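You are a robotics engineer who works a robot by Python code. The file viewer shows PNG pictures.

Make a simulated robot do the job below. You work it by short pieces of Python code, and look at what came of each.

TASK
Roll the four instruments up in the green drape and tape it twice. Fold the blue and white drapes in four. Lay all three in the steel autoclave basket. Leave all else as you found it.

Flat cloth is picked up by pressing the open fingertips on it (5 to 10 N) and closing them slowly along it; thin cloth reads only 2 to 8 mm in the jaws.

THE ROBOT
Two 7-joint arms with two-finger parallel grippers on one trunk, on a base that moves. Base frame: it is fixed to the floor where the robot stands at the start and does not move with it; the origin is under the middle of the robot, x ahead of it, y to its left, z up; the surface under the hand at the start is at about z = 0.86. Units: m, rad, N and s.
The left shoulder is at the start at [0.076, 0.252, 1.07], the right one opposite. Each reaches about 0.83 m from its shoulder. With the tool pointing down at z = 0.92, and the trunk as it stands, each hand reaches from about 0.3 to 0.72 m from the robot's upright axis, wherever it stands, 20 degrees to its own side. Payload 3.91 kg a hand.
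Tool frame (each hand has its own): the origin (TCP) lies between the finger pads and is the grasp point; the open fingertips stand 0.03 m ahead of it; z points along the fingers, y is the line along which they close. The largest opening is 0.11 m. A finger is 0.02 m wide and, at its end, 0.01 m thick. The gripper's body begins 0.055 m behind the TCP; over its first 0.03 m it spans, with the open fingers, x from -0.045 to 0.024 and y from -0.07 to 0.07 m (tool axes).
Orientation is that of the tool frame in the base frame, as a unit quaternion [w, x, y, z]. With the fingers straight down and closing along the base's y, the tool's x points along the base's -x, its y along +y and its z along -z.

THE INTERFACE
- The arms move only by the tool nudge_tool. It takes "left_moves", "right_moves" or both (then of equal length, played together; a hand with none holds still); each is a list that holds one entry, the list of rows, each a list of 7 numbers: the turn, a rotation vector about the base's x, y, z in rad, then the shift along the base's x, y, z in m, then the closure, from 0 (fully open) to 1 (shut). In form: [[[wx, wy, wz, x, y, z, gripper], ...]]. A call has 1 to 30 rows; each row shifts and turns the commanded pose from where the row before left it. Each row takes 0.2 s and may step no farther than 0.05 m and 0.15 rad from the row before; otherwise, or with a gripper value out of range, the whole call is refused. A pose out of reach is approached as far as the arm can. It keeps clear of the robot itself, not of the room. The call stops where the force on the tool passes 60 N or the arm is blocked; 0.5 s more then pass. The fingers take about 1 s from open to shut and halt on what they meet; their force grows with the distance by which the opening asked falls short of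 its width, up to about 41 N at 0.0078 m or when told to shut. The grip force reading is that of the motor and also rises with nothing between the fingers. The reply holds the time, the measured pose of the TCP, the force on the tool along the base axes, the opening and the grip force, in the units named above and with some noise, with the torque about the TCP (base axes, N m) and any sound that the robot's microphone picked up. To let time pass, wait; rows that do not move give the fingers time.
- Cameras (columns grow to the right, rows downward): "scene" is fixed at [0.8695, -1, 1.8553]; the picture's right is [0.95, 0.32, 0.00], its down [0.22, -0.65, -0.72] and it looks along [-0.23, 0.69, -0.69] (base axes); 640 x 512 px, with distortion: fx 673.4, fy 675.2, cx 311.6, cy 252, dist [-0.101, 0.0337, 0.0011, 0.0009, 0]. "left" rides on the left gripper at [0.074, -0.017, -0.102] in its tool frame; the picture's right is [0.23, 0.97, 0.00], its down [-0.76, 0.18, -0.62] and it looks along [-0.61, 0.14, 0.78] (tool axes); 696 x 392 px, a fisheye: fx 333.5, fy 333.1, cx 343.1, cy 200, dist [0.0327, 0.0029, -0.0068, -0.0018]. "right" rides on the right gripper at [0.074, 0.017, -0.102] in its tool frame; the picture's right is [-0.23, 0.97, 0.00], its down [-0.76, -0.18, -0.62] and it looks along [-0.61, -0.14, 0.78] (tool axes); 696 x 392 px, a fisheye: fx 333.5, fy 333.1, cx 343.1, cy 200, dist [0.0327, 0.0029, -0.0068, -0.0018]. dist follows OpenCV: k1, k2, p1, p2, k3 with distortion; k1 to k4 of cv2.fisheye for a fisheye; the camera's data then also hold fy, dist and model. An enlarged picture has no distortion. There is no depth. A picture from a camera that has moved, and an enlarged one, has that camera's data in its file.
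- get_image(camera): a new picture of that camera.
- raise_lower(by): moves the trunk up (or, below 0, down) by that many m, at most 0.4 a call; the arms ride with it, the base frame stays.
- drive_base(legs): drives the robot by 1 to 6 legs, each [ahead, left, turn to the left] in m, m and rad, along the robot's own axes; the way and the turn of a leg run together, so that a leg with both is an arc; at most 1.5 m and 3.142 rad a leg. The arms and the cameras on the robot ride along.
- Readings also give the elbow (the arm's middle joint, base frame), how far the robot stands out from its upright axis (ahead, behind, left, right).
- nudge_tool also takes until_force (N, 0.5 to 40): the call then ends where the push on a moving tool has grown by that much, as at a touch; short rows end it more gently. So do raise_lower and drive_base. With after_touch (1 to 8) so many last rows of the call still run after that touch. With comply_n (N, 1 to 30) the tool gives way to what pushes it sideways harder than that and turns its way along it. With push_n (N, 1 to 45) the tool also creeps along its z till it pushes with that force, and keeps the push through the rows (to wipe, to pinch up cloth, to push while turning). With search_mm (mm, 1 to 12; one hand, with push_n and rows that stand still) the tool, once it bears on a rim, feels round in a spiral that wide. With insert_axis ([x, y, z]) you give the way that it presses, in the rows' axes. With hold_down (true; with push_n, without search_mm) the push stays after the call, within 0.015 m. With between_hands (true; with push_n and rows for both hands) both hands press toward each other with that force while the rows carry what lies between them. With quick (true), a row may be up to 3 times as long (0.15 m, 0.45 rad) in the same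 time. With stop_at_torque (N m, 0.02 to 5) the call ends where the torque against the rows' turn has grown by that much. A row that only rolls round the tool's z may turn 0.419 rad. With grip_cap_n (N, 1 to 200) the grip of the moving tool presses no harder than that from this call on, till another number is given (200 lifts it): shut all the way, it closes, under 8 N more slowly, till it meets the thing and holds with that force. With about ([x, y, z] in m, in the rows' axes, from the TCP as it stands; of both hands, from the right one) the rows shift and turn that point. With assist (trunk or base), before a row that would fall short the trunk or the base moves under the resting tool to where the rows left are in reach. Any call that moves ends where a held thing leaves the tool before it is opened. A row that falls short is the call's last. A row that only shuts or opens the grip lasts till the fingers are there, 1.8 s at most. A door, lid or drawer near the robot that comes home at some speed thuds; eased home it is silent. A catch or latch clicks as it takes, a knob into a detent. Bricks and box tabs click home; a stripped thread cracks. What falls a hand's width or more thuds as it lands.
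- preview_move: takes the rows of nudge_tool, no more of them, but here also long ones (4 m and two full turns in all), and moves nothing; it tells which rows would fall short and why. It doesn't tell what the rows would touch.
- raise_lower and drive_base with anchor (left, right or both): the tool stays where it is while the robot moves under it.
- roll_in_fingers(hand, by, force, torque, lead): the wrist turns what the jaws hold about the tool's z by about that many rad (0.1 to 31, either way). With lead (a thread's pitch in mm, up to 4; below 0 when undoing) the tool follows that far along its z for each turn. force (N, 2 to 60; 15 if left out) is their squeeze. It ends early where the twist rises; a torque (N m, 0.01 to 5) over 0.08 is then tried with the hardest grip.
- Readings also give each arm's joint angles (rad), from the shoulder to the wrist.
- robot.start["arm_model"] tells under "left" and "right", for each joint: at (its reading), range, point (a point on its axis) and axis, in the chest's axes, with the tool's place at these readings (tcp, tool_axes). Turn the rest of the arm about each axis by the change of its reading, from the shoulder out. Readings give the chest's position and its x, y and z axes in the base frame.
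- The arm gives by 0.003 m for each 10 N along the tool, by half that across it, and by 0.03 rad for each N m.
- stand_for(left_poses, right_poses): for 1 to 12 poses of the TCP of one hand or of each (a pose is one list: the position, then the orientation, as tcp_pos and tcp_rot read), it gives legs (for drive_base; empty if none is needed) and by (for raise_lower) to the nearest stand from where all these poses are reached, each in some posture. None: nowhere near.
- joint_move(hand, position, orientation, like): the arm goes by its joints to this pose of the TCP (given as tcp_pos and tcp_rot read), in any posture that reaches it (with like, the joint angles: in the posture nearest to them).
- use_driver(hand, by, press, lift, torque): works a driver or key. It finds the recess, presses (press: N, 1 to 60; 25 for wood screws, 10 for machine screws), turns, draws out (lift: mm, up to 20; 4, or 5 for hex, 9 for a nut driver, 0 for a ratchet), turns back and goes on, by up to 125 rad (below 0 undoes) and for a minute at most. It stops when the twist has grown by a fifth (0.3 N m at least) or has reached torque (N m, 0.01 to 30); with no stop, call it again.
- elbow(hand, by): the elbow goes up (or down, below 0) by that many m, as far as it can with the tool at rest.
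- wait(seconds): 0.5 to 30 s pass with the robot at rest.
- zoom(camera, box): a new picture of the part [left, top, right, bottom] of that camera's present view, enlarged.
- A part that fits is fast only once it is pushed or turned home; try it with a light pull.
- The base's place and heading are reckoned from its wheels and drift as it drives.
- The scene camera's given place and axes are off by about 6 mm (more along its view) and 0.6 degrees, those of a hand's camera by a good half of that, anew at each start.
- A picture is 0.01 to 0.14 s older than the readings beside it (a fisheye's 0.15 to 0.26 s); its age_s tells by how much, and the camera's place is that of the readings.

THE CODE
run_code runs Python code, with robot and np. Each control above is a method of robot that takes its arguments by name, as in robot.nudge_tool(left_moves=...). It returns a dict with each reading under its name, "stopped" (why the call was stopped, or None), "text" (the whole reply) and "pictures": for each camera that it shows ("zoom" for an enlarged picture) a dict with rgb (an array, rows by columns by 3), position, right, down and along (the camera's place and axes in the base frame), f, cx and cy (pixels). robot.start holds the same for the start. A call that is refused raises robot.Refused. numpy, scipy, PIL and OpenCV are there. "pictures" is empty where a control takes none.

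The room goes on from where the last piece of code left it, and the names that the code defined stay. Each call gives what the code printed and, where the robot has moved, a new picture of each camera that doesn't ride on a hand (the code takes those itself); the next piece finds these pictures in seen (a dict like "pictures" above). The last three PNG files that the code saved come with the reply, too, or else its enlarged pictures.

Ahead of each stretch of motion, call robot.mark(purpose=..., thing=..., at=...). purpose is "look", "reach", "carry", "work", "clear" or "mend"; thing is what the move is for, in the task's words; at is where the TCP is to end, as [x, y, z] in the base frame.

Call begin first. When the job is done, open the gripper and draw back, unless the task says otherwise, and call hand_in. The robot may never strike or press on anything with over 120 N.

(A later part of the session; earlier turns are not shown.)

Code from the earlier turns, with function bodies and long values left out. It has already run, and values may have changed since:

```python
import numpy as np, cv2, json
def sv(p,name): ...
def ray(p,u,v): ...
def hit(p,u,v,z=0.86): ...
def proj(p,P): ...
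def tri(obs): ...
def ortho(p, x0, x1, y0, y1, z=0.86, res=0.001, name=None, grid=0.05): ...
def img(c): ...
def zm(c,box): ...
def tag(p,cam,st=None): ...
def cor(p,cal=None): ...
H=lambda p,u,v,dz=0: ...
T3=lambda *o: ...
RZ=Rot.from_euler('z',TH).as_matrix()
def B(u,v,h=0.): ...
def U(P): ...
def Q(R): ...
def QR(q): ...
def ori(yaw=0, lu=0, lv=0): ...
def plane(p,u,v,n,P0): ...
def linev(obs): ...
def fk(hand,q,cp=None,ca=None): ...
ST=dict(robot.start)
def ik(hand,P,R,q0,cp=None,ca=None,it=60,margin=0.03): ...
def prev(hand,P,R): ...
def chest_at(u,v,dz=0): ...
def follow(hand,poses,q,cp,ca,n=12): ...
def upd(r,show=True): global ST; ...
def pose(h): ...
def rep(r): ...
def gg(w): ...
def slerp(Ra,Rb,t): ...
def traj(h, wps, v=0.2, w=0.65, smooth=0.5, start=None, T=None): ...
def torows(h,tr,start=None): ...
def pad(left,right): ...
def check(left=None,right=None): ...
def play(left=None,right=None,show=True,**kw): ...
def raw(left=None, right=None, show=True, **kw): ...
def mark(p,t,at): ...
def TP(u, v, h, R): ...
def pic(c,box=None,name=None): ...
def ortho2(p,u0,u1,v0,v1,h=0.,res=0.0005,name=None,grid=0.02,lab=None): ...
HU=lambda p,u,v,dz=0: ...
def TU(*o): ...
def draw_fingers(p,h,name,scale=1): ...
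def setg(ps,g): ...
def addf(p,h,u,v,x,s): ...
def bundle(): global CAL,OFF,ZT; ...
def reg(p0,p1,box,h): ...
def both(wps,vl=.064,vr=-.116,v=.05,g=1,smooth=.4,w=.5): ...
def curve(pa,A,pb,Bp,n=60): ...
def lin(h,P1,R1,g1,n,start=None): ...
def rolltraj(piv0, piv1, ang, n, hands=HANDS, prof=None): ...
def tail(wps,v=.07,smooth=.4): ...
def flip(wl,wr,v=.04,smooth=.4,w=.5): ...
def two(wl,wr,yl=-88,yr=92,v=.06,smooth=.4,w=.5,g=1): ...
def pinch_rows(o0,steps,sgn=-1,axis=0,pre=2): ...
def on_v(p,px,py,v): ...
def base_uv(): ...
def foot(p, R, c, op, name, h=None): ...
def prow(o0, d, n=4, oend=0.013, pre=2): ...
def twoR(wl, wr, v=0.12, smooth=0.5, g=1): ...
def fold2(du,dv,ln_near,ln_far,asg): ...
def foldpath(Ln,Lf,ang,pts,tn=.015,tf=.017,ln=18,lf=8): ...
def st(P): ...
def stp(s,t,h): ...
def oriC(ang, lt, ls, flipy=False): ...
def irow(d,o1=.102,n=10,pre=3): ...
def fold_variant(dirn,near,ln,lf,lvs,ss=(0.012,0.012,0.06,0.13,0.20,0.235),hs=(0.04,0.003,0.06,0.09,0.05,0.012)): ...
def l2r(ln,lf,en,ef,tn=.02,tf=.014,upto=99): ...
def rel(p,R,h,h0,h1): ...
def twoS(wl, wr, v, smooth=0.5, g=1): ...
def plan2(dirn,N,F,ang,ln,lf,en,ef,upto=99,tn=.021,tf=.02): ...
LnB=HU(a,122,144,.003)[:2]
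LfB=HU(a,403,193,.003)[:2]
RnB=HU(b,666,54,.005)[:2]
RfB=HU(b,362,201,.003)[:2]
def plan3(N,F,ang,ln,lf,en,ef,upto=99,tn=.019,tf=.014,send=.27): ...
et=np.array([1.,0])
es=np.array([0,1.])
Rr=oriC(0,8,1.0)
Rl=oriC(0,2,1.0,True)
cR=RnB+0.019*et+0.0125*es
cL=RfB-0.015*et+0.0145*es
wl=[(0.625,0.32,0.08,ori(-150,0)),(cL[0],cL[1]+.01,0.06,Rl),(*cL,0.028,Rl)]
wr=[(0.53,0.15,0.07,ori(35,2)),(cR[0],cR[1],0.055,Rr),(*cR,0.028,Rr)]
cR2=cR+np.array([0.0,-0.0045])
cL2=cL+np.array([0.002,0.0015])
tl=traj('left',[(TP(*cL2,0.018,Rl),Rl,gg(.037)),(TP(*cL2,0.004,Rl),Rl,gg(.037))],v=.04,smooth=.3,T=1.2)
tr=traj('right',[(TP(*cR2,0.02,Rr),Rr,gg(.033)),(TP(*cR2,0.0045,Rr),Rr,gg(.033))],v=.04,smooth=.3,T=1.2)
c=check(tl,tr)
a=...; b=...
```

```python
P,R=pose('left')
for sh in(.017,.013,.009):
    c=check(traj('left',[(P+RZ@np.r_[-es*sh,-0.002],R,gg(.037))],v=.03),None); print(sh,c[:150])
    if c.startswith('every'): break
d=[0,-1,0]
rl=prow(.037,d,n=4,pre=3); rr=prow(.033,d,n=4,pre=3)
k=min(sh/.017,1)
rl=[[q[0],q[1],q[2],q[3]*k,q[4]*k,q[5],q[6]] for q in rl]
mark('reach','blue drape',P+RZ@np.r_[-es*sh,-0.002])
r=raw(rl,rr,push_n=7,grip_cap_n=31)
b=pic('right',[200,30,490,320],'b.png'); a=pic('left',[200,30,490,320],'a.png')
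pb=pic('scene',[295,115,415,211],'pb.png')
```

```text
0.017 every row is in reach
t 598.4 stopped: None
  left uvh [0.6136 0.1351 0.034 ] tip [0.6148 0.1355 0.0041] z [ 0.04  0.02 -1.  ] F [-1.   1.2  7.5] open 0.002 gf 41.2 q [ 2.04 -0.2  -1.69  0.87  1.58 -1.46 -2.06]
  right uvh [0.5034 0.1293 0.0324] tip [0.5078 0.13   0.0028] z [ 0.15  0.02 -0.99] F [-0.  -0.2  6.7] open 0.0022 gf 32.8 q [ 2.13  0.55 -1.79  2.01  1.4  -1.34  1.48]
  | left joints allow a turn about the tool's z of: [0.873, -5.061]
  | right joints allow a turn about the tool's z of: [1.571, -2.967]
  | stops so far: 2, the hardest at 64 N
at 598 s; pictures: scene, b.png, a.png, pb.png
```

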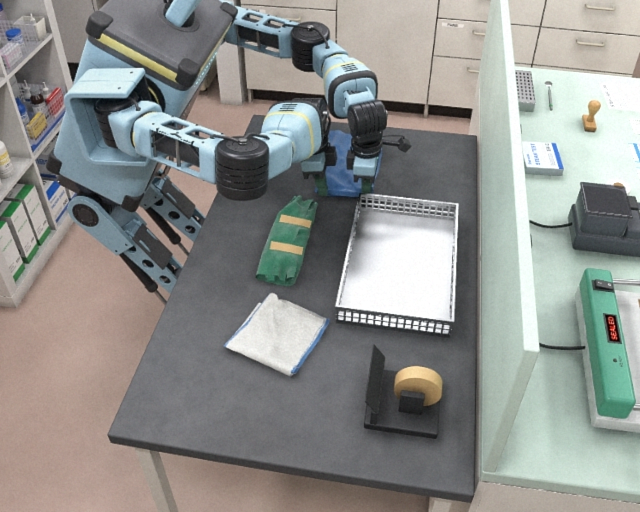

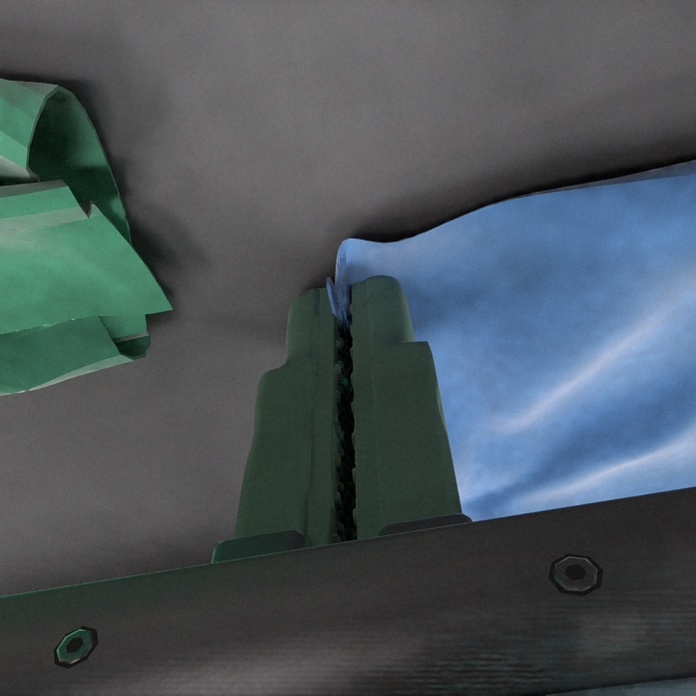

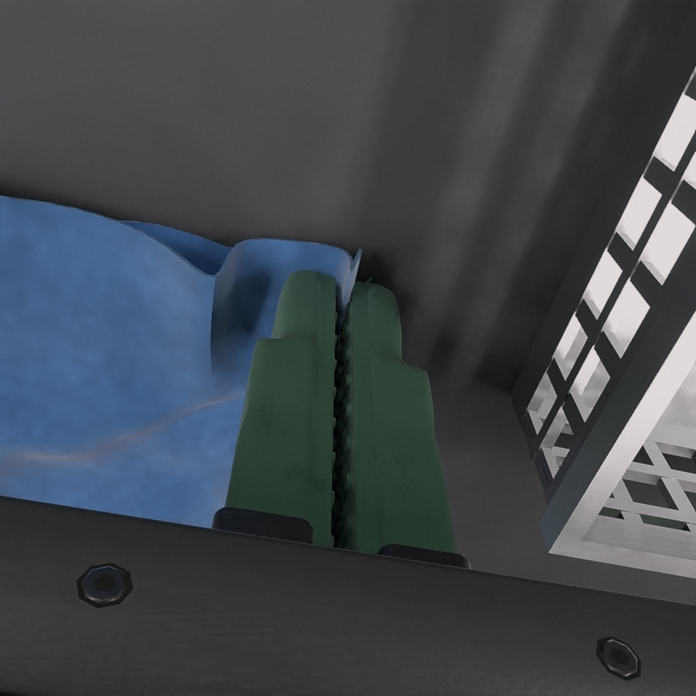

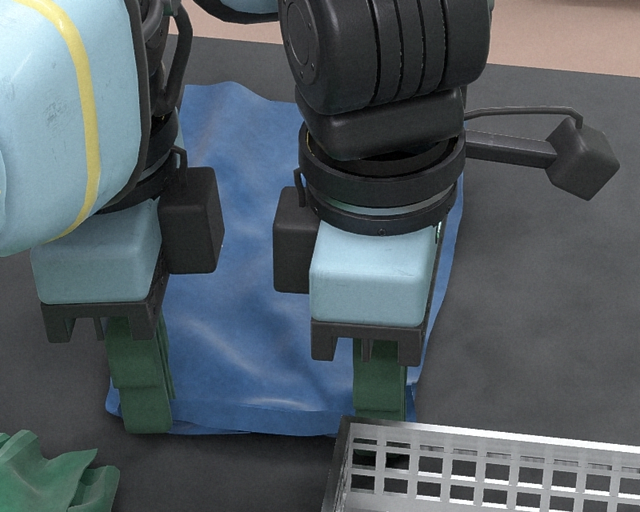

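```python
tipR=np.array([0.5078,0.130]); tipL=np.array([0.6148,0.1355])
tl,tr=twoS([(tipL[0],tipL[1]+.008,0.034,Rl)],[(tipR[0],tipR[1]+.008,0.033,Rr)],.05,smooth=.3)
c=check(tl,tr); print(len(tl),c)
if c.startswith('every'):
    mark('work','blue drape',TP(tipR[0],tipR[1]+.008,0.033,Rr))
    r=play(tl,tr)
    b=pic('right',[230,60,490,320],'b.png'); a=pic('left',[200,30,460,290],'a.png')
    pb=pic('scene',[305,150,385,214],'pb.png')
```

```text
5 every row is in reach
t 599.9 stopped: None
  left uvh [0.6143 0.1432 0.0602] tip [0.6155 0.1436 0.0303] z [ 0.04  0.02 -1.  ] F [-1.3  0.8 -1.4] open 0.002 gf 40.9 q [ 2.08 -0.16 -1.66  0.93  1.59 -1.51 -2.04]
  right uvh [0.5033 0.1356 0.06  ] tip [0.5074 0.1362 0.0303] z [ 0.14  0.02 -0.99] F [ 0.4 -0.4 -0.2] open 0.0022 gf 33.1 q [ 2.17  0.54 -1.75  2.01  1.47 -1.39  1.47]
  | left joints allow a turn about the tool's z of: [0.873, -5.061]
  | right joints allow a turn about the tool's z of: [1.571, -2.967]
  | stops so far: 2, the hardest at 64 N
at 600 s; pictures: scene, b.png, a.png, pb.png
```

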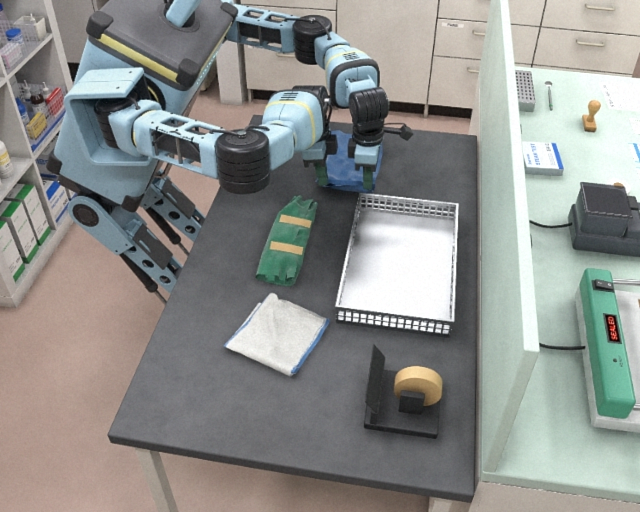

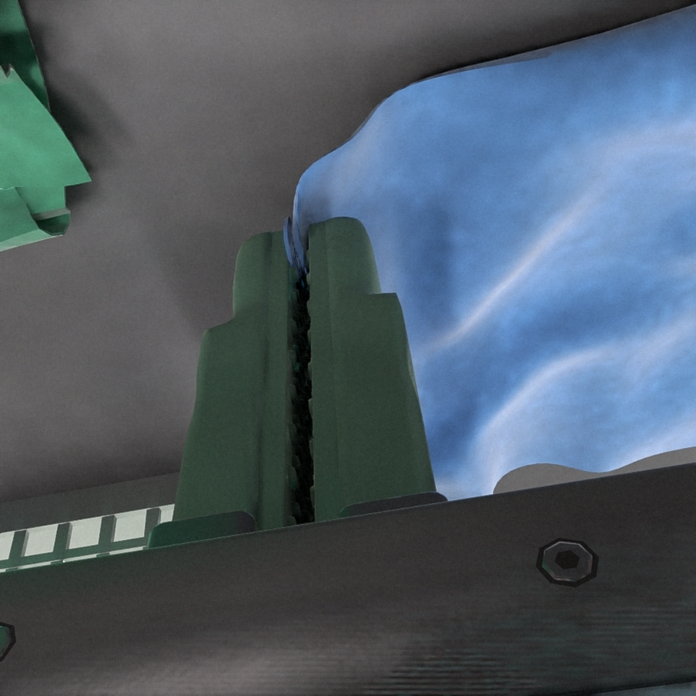

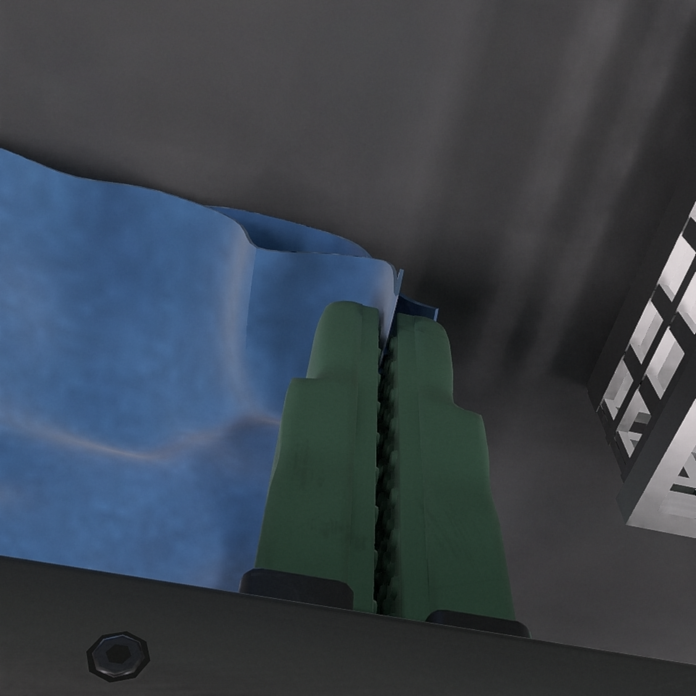

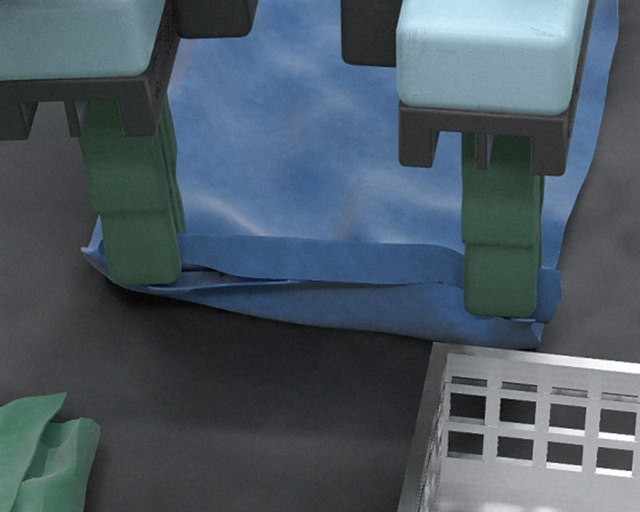

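```python
Rla=oriC(0,2,-3.0,True); Rlb=oriC(0,2,2.4,True)
vL=0.1436
tl=traj('left',[(TP(0.6155,vL,0.0065,Rla),Rla,1,.04),(TP(0.6155,vL-0.015,0.008,Rla),Rla,gg(.032),.02),(TP(0.6155,vL-0.015,0.004,Rlb),Rlb,gg(.032),.02)],smooth=.2)
tr=traj('right',[(TP(0.5074,0.1362,0.008,Rr),Rr,1,.04)],smooth=.2)
c=check(tl,tr); print(len(tl),c)
if c.startswith('every'):
    mark('mend','blue drape',TP(0.6155,vL,0.004,Rlb))
    r=play(tl,tr)
    a=pic('left',[200,30,490,320],'a.png')
    pb=pic('scene',[305,150,385,214],'pb.png')
```

```text
9 every row is in reach
t 602.2 stopped: None
  left uvh [0.6148 0.1273 0.0342] tip [0.6157 0.1286 0.0043] z [ 0.03  0.04 -1.  ] F [-0.   0.6 -0.9] open 0.0323 gf 0.0 q [ 2.02 -0.26 -1.67  0.78  1.56 -1.51 -2.09]
  right uvh [0.5033 0.1363 0.0375] tip [0.5075 0.1366 0.0078] z [ 0.14  0.01 -0.99] F [-0.5 -0.3  0.1] open 0.0022 gf 32.6 q [ 2.13  0.53 -1.77  2.    1.42 -1.37  1.48]
  | left joints allow a turn about the tool's z of: [0.873, -5.061]
  | right joints allow a turn about the tool's z of: [1.571, -2.793]
  | stops so far: 2, the hardest at 64 N
at 602 s; pictures: scene, a.png, pb.png
```

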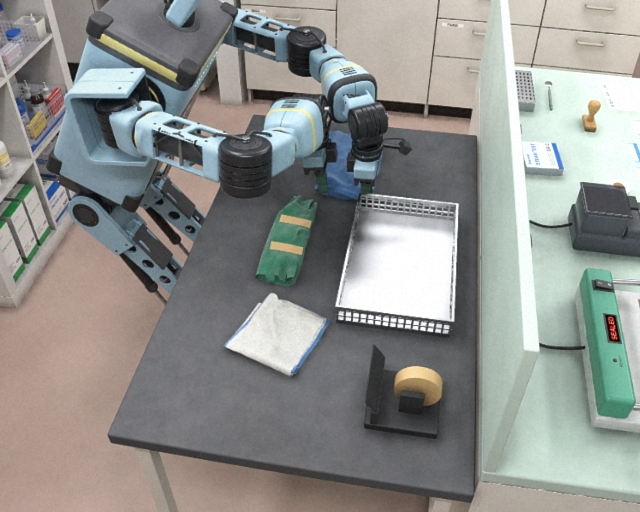

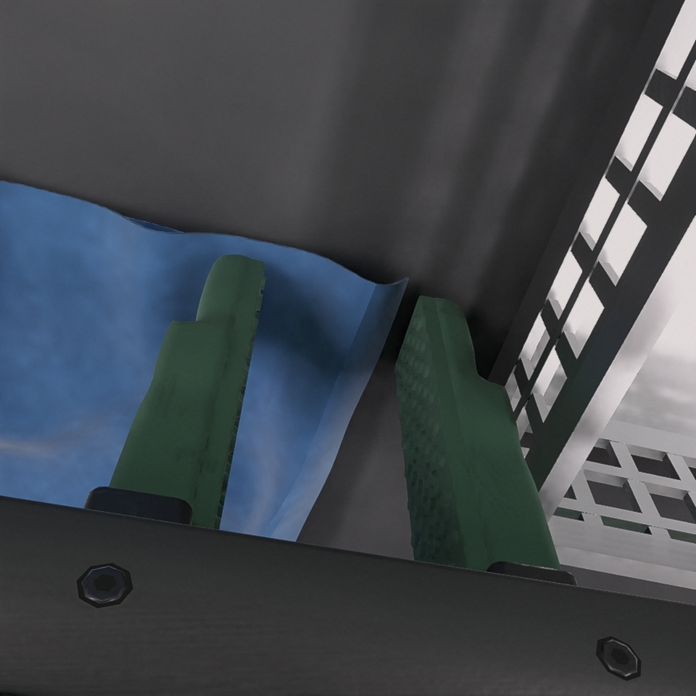

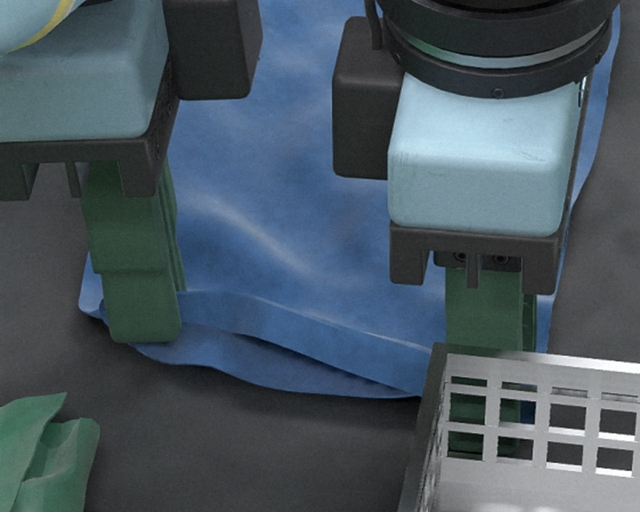

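```python
T0=RZ.T@np.array(ST['left_ft_torque']); F0=RZ.T@np.array(ST['left_ft_force'])
r=raw([[0,0,0,0,0,0,gg(.032)]]*4,None,push_n=7)
T1=RZ.T@np.array(ST['left_ft_torque']); F1=RZ.T@np.array(ST['left_ft_force'])
dF=F1-F0; dT=T1-T0; print(dF,dT,'load at y=',(dT[0]-0.03*dF[1])/dF[2])
a=pic('left',[230,60,490,320],'a.png')
```

```text
t 603.1 stopped: None
  left uvh [0.615  0.1272 0.0334] tip [0.6159 0.1285 0.0035] z [ 0.03  0.04 -1.  ] F [-0.4  0.8  7.2] open 0.0321 gf 0.1 q [ 2.02 -0.26 -1.67  0.78  1.56 -1.5  -2.09]
  right uvh [0.5028 0.1362 0.0374] tip [0.507  0.1364 0.0077] z [ 0.14  0.01 -0.99] F [-0.5 -0.4  0.3] open 0.0022 gf 32.0 q [ 2.13  0.53 -1.77  2.    1.42 -1.37  1.48]
  | left joints allow a turn about the tool's z of: [0.873, -5.061]
  | stops so far: 2, the hardest at 64 N
[-0.3814  0.1567  8.1   ] [0.0383 0.055  0.01  ] load at y= 0.004153863450976406
at 603 s; pictures: scene, a.png
```

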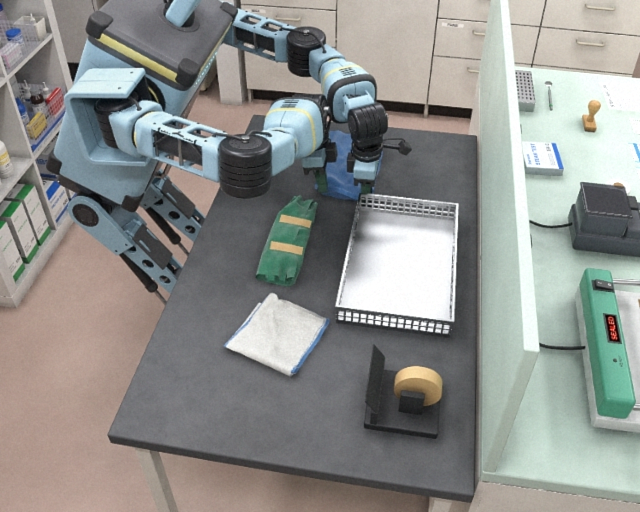

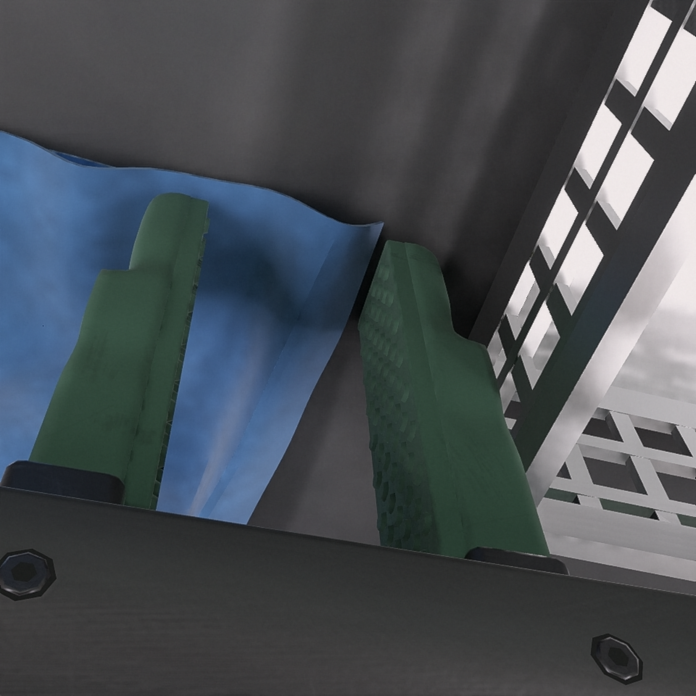

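```python
rl=prow(.032,[0,1,0],n=4,pre=1)
for i in range(1,5): rl[i][0]=np.radians(.4)
r=raw(rl,None,push_n=7,grip_cap_n=30)
P,R=pose('left'); tipL=U(P+R[:,2]*.03)[:2]
tl,tr=twoS([(tipL[0],tipL[1]+.008,0.036,Rl)],[(0.5074,0.145,0.036,Rr)],.05,smooth=.3)
c=check(tl,tr); print(len(tl),c)
if c.startswith('every'):
    mark('work','blue drape',TP(0.5074,0.145,0.036,Rr))
    r=play(tl,tr)
    a=pic('left',[200,30,460,290],'a.png')
    pb=pic('scene',[305,145,385,209],'pb.png')
```

```text
t 605.2 stopped: None
  left uvh [0.6153 0.1417 0.0337] tip [0.6163 0.1438 0.0038] z [ 0.03  0.07 -1.  ] F [-0.8 -0.1  7.6] open 0.0092 gf 25.9 q [ 2.03 -0.22 -1.67  0.84  1.54 -1.52 -2.07]
  right uvh [0.5029 0.1361 0.0376] tip [0.5071 0.1364 0.0079] z [ 0.14  0.01 -0.99] F [-0.4 -0.4  0.1] open 0.0022 gf 32.8 q [ 2.13  0.53 -1.77  2.    1.42 -1.37  1.48]
  | left joints allow a turn about the tool's z of: [0.873, -5.061]
  | stops so far: 2, the hardest at 64 N
5 every row is in reach
t 606.9 stopped: None
  left uvh [0.6157 0.1517 0.0627] tip [0.6167 0.1524 0.0328] z [ 0.03  0.02 -1.  ] F [-0.4  0.6 -1.1] open 0.0024 gf 24.4 q [ 2.06 -0.14 -1.62  0.94  1.56 -1.54 -2.05]
  right uvh [0.5033 0.1438 0.0655] tip [0.5077 0.1444 0.0359] z [ 0.15  0.02 -0.99] F [-0.3 -0.5 -0.4] open 0.0022 gf 32.2 q [ 2.18  0.52 -1.74  2.    1.48 -1.39  1.49]
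  | left joints allow a turn about the tool's z of: [0.873, -5.061]
  | right joints allow a turn about the tool's z of: [1.571, -2.967]
  | stops so far: 2, the hardest at 64 N
at 607 s; pictures: scene, a.png, pb.png
```

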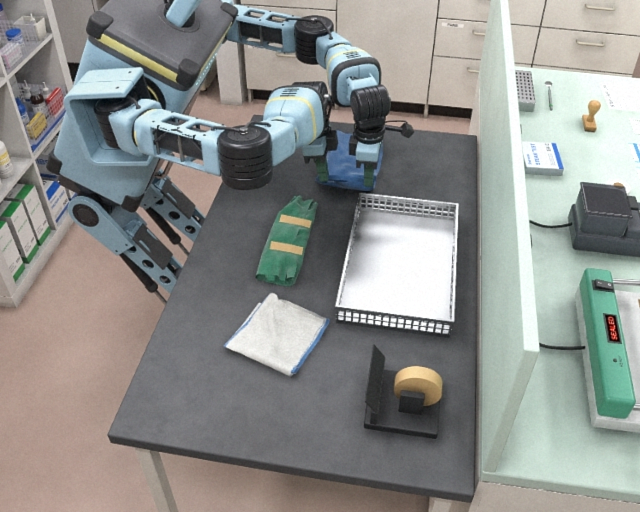

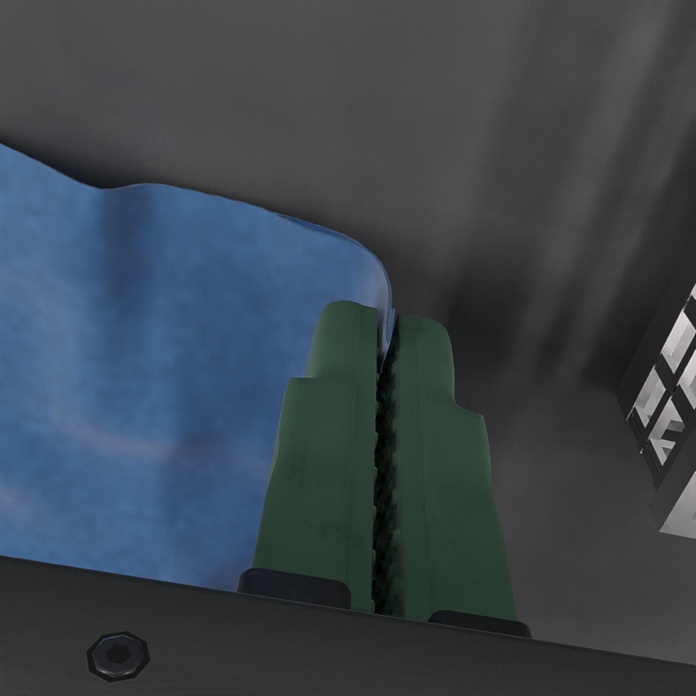

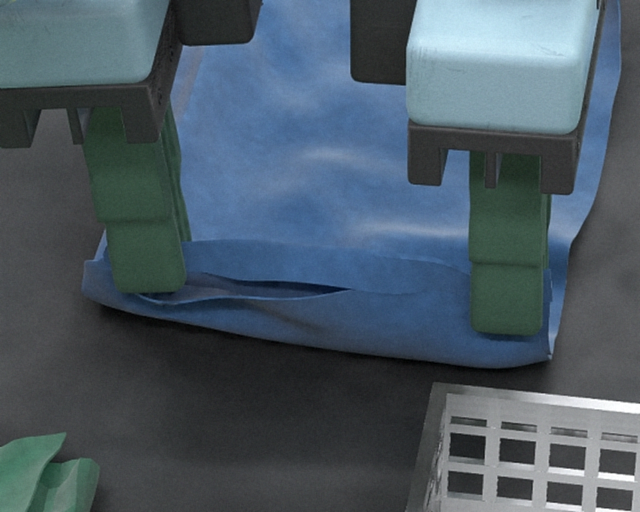

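```python
pb=pic('scene',[315,105,405,177],'pb.png')
a=pic('left',None,'a.png'); b=pic('right',None,'b.png')
```

```text
at 607 s; pictures: pb.png, a.png, b.png
```

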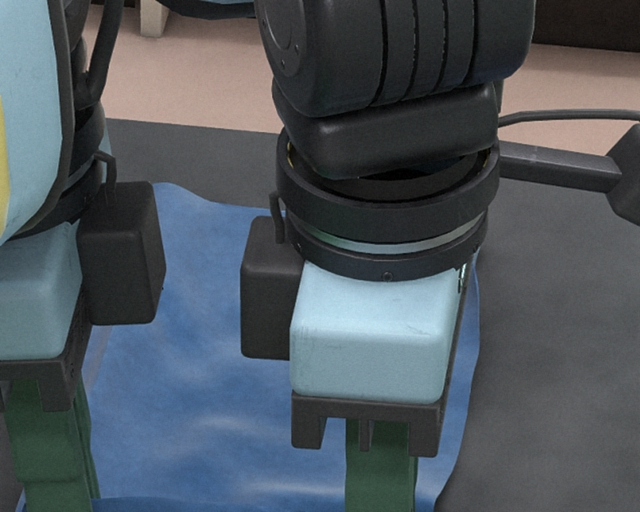

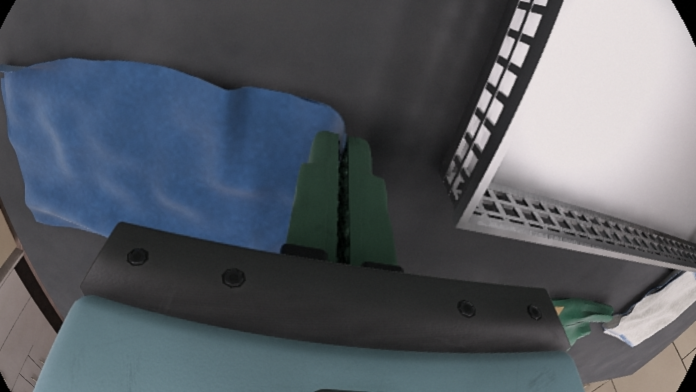

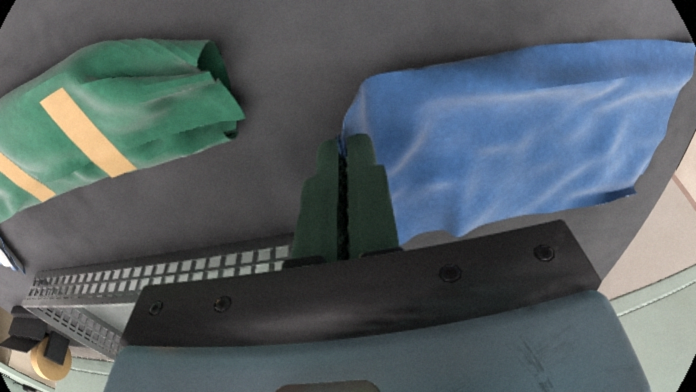

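```python
print('left cam',HU(a,37,221,.003),HU(a,24,180,.003),HU(a,7,130,.003),HU(a,3,75,.003))
print('right cam',HU(b,690,43,.003),HU(b,668,135,.003),HU(b,635,195,.003))
print('scene',HU(pb,165,183,.01),HU(pb,250,207,.003))
```

```text
left cam [0.4801 0.4048 0.003 ] [0.527  0.4011 0.003 ] [0.5737 0.4046 0.003 ] [0.6194 0.3945 0.003 ]
right cam [0.4866 0.3899 0.003 ] [0.5701 0.4011 0.003 ] [0.6406 0.3934 0.003 ]
scene [0.5069 0.3987 0.01  ] [0.5396 0.3982 0.003 ]
at 607 s; pictures: none, as the robot has not moved
```

```python
tipR=np.array([0.5077,0.138]); tipL=np.array([0.6167,0.145])
endR=np.array([0.503,0.379]); endL=np.array([0.611,0.381])
fr=(0.2,0.53,0.82,0.955,1.0); hs=(0.075,0.103,0.078,0.04,0.018); k=(0,0.25,0.7,0.95,1)
for en in(-8,-4,0):
    wr=[(*(tipR+(endR-tipR)*f),h,oriC(0,8+3*q,1*(1-q)+en*q)) for f,h,q in zip(fr,hs,k)]
    wl=[(*(tipL+(endL-tipL)*f),h,oriC(0,2+2*q,1*(1-q)-22*q,True)) for f,h,q in zip(fr,hs,k)]
    tl,tr=twoS(wl,wr,[.09,.1,.1,.08,.05])
    c=check(tl,tr); c2=check(None,traj('right',[(TP(*wr[1]),wr[1][3],1),(TP(*wr[-1]),wr[-1][3],1),(TP(endR[0],endR[1]+.025,.022,wr[-1][3]),wr[-1][3],1,.05)],v=.2)); print(en,len(tl),c[:120],'|',c2[:120])
    if c.startswith('every') and c2.startswith('every'): break
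if c.startswith('every'):
    mark('work','blue drape',TP(*wr[-1]))
    r=play(tl,tr)
    b=pic('right',[150,0,542,392],'b.png'); a=pic('left',[150,0,542,392],'a.png')
    pb=pic('scene',[305,100,405,180],'pb.png')
```

```text
-8 20 right hand would fall short: row 19 (row 19: the arm would meet the robot's body; short by 0.004 m and 0.0 rad; no clear | right hand would fall short: row 3, 4, 5, 6, 7, 8, 9, 10, 11, 12 (row 3: the arm would meet the other arm; short by 0.01
-4 20 every row is in reach | right hand would fall short: row 3, 4, 5, 6, 7, 8, 9, 10, 11, 12 (row 3: the arm would meet the other arm; short by 0.01
0 20 every row is in reach | right hand would fall short: row 3, 4, 5, 6, 7, 8, 9, 10, 11, 12 (row 3: the arm would meet the other arm; short by 0.01
t 611.4 stopped: None
  left uvh [0.6087 0.3921 0.0454] tip [0.6107 0.3808 0.0177] z [ 0.07 -0.38 -0.92] F [-1.4  1.9 -1.2] open 0.0024 gf 24.3 q [ 1.89  0.74 -1.46  1.64  1.64 -1.23 -2.28]
  right uvh [0.4978 0.3794 0.0469] tip [0.5033 0.3794 0.0174] z [ 0.18  0.   -0.98] F [-0.1 -0.5 -0.2] open 0.0022 gf 32.6 q [ 2.14 -0.21 -1.75  1.39  1.5  -1.4   1.6 ]
  | left joints allow a turn about the tool's z of: [0.698, -5.236]
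  | right joints allow a turn about the tool's z of: [1.396, -4.538]
  | stops so far: 2, the hardest at 64 N
at 611 s; pictures: scene, b.png, a.png, pb.png
```

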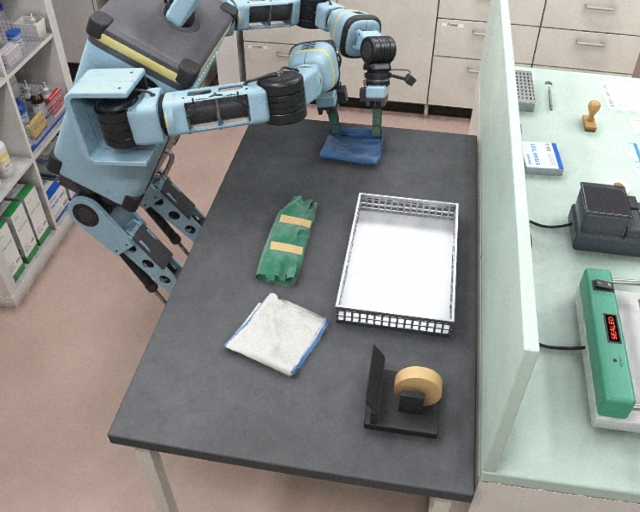

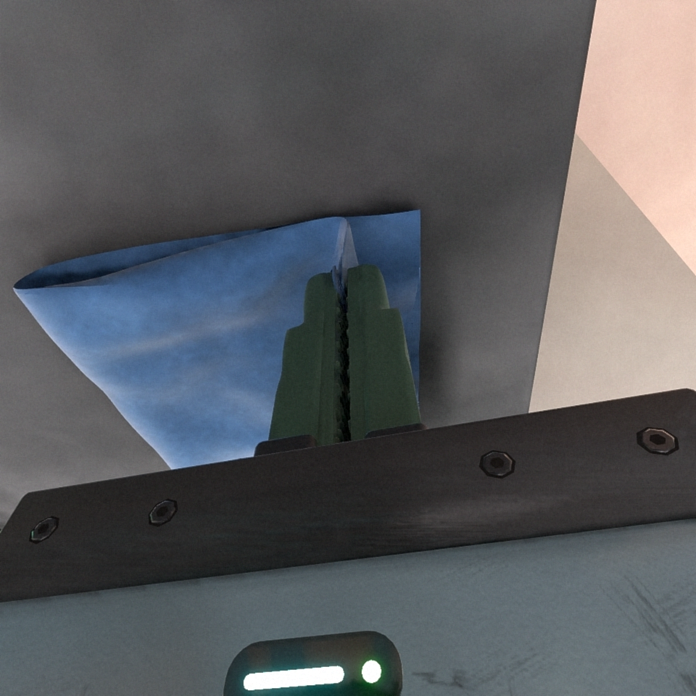

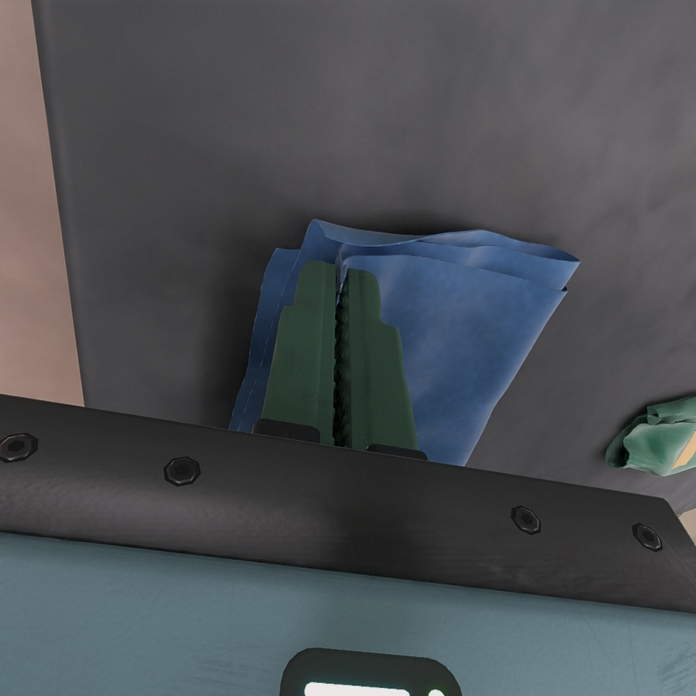

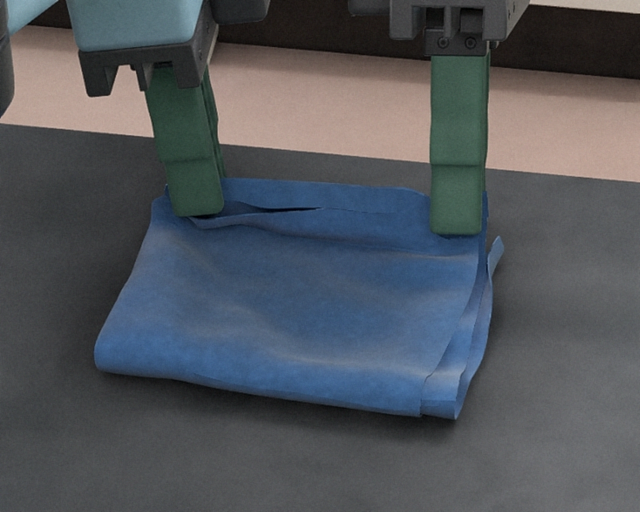

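```python
print('Ln',HU(b,420,210,.004),HU(b,421,330,.004),'crease near',HU(b,14,287,.007),'upper tube at hold',HU(b,343,217,.014))
print('Lf',HU(a,275,249,.002),HU(a,230,430,.002),'crease far',HU(a,580,262,.007),HU(a,567,290,.008))
print('scene crease',HU(pb,95,358,.007),HU(pb,457,412,.005))
```

```text
Ln [0.4866 0.4071 0.004 ] [0.5406 0.402  0.004 ] crease near [0.4788 0.2691 0.007 ] upper tube at hold [0.4767 0.3841 0.014 ]
Lf [0.6186 0.3964 0.002 ] [0.5386 0.4053 0.002 ] crease far [0.6199 0.2585 0.007 ] [0.6065 0.2586 0.008 ]
scene crease [0.4772 0.28   0.007 ] [0.6241 0.2691 0.005 ]
at 611 s; pictures: none, as the robot has not moved
```

```python
Rr=wr[-1][3]; Rl=wl[-1][3]; g=gg(.022)
Rr2=oriC(0,11,4); Rl2=oriC(0,4,-14,True)
tr=traj('right',[(TP(0.511,0.387,.016,Rr),Rr,1,.025),(TP(0.512,0.399,.017,Rr),Rr,g,.025),(TP(0.512,0.410,.020,Rr2),Rr2,g,.04),(TP(0.512,0.405,.055,Rr2),Rr2,gg(.022),.1)],smooth=.3,T=2.0)
tl=traj('left',[(TP(0.619,0.387,.017,Rl),Rl,1,.025),(TP(0.620,0.399,.022,Rl),Rl,g,.025),(TP(0.620,0.412,.024,Rl2),Rl2,g,.04),(TP(0.620,0.410,.06,Rl2),Rl2,gg(.022),.1)],smooth=.3,T=2.0)
c=check(tl,tr); print(len(tl),len(tr),c)
if c.startswith('every'):
    mark('clear','blue drape',TP(0.512,0.405,.055,Rr2))
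    r=play(tl,tr)
    b=pic('right',[150,0,542,392],'b.png'); a=pic('left',[150,0,542,392],'a.png')
    pb=pic('scene',[305,100,405,180],'pb.png')
```

```text
10 10 every row is in reach
t 614.1 stopped: None
  left uvh [0.6179 0.4174 0.0886] tip [0.6198 0.4101 0.0596] z [ 0.06 -0.24 -0.97] F [-0.8  1.5 -1.5] open 0.0209 gf 0.0 q [ 2.    0.72 -1.46  1.6   1.63 -1.42 -2.27]
  right uvh [0.5066 0.4029 0.0847] tip [0.5124 0.405  0.0554] z [ 0.19  0.07 -0.98] F [-0.6 -0.3 -0.3] open 0.0231 gf 0.0 q [ 2.08 -0.23 -1.56  1.33  1.39 -1.5   1.55]
  | left joints allow a turn about the tool's z of: [0.698, -5.236]
  | right joints allow a turn about the tool's z of: [1.396, -4.538]
  | stops so far: 2, the hardest at 64 N
at 614 s; pictures: scene, b.png, a.png, pb.png
```

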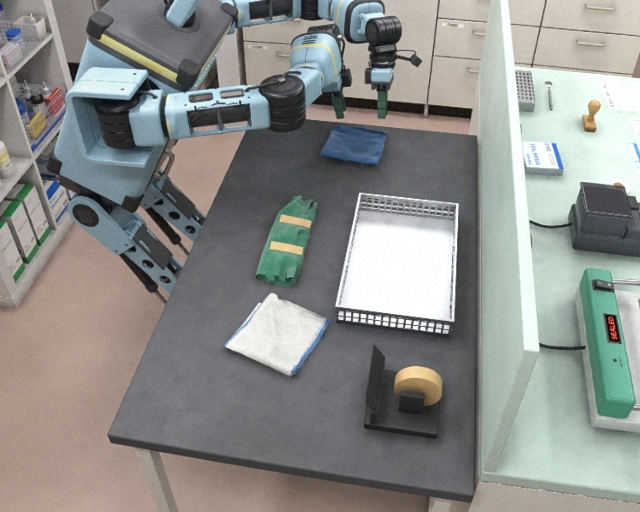

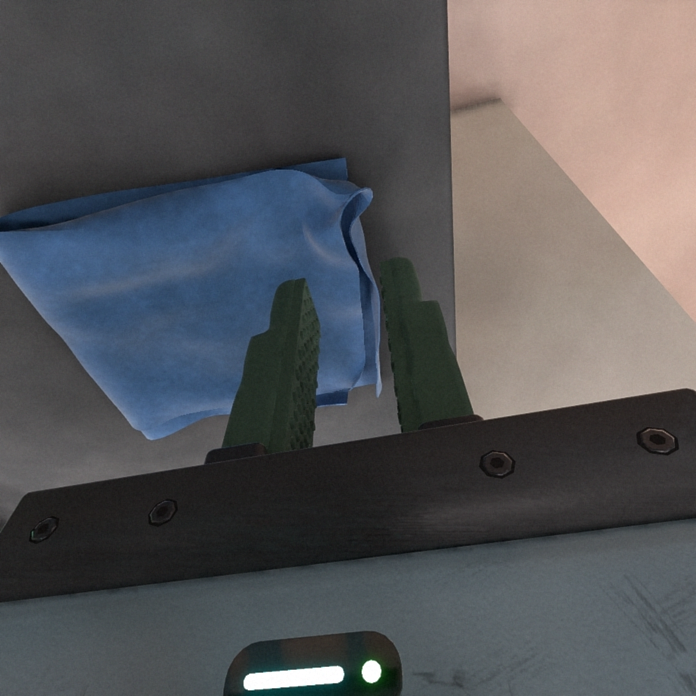

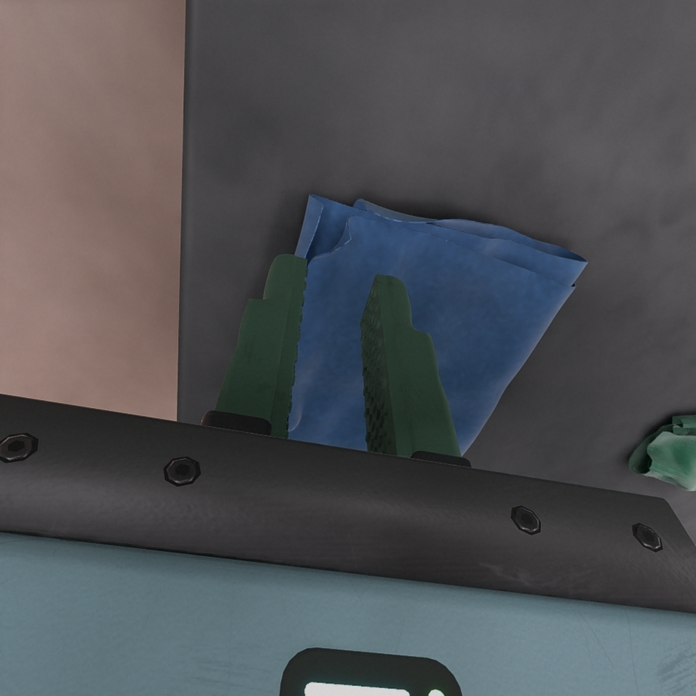

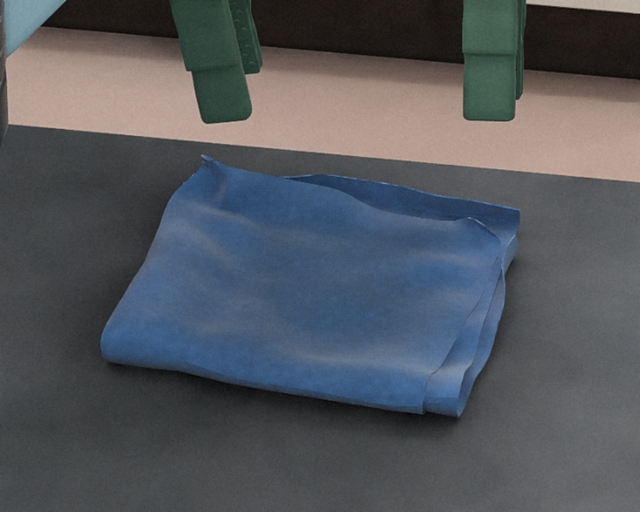

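```python
p1=HU(b,346,158,.004); p2=HU(b,170,185,.004); p3=HU(b,0,217,.005); print('lower tube',p1,p2,p3)
print('upper tube',HU(b,290,169,.011),HU(b,150,197,.011),HU(b,30,229,.011),'O scene',HU(pb,102,345,.007))
print('far',HU(a,310,195,.012),HU(a,587,262,.007))
angc=-1.; e=np.array([np.cos(np.radians(angc)),np.sin(np.radians(angc))]); 
def nearline(v): return np.interp(v,[p3[1],p2[1],p1[1]],[p3[0],p2[0],p1[0]])
for sp,ls in((0.092,4),(0.10,2),(0.107,0)):
    vr=0.336-sp/2; vl=0.336+sp/2
    cR=np.array([nearline(vr)+0.014,vr]); cL=np.array([nearline(vl)+0.014,vl])
    Rr=ori(89,2.9,ls); Rl=ori(-91,2.9,-ls); g=gg(.036)
    tr=traj('right',[(TP(0.505,0.32,0.065,ori(40,6,3)),ori(40,6,3),g),(TP(cR[0],cR[1]-.012,0.055,Rr),Rr,g),(TP(*cR,0.032,Rr),Rr,g,.04)],v=.12,w=.7,smooth=.4,T=3.4)
    tl=traj('left',[(TP(0.595,0.43,0.07,ori(-150,2,-6)),ori(-150,2,-6),g,.04),(TP(cL[0]+.01,cL[1]+.025,0.06,Rl),Rl,g),(TP(*cL,0.032,Rl),Rl,g,.05)],v=.12,w=.7,smooth=.4,T=3.4)
    c=check(tl,tr); print(sp,ls,len(tl),len(tr),c[:200])
    if c.startswith('every'): break
print(cR,cL)
```

```text
lower tube [0.4926 0.4148 0.004 ] [0.4847 0.3495 0.004 ] [0.4787 0.2853 0.005 ]
upper tube [0.4877 0.3946 0.011 ] [0.4839 0.3433 0.011 ] [0.4833 0.2962 0.011 ] O scene [0.4785 0.2893 0.007 ]
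far [0.6361 0.4109 0.012 ] [0.6203 0.2601 0.007 ]
0.092 4 18 17 every row is in reach
[0.4932 0.29  ] [0.5027 0.382 ]
at 614 s; pictures: scene
```

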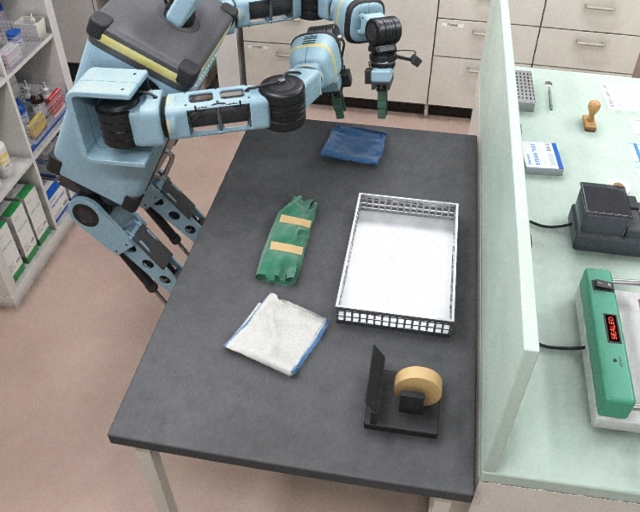

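```python
angc=-6.; e=np.array([np.cos(np.radians(angc)),np.sin(np.radians(angc))]); t_=np.array([-e[1],e[0]])
def oriN(yaw,ang,lt,ls):
    a_=np.radians(ang); return ori(yaw,lt*np.cos(a_)-ls*np.sin(a_),lt*np.sin(a_)+ls*np.cos(a_))
cR=np.array([nearline(0.297),0.297])+0.014*e; cL=np.array([nearline(0.390),0.390])+0.014*e
Rr=oriN(84,angc,2.9,3.5); Rl=oriN(-96,angc,2.9,-3.5); g=gg(.036)
tr=traj('right',[(TP(0.505,0.32,0.065,ori(40,6,3)),ori(40,6,3),g),(TP(cR[0],cR[1]-.012,0.055,Rr),Rr,g),(TP(*cR,0.032,Rr),Rr,g,.04)],v=.12,w=.7,smooth=.4,T=3.4)
tl=traj('left',[(TP(0.595,0.43,0.07,ori(-150,2,-6)),ori(-150,2,-6),g,.04),(TP(cL[0]+.01,cL[1]+.025,0.06,Rl),Rl,g),(TP(*cL,0.032,Rl),Rl,g,.05)],v=.12,w=.7,smooth=.4,T=3.4)
c=check(tl,tr); print(len(tl),len(tr),c[:200])
if c.startswith('every'):
    mark('reach','blue drape',TP(*cR,0.004,Rr))
    r=play(tl,tr)
    b=pic('right',[200,30,490,320],'b.png'); foot(b,Rr,(*cR,0.004),0.036,'b.png')
    a=pic('left',[200,30,490,320],'a.png'); foot(a,Rl,(*cL,0.004),0.036,'a.png')
```

```text
17 17 every row is in reach
t 617.8 stopped: None
  left uvh [0.5021 0.3913 0.0624] tip [0.5036 0.3895 0.0325] z [ 0.05 -0.06 -1.  ] F [-0.3  1.  -1.2] open 0.035 gf 0.0 q [ 2.04  0.76 -1.57  2.05  1.51 -1.49 -0.38]
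  right uvh [0.491  0.2942 0.0617] tip [0.4927 0.2958 0.0318] z [ 0.06  0.05 -1.  ] F [-0.4 -0.2 -0.1] open 0.035 gf 0.1 q [ 2.05  0.09 -1.59  1.66  1.5  -1.5   0.09]
  | left joints allow a turn about the tool's z of: [2.618, -2.443]
  | right joints allow a turn about the tool's z of: [2.618, -2.967]
  | stops so far: 2, the hardest at 64 N
at 618 s; pictures: scene, b.png, a.png
```

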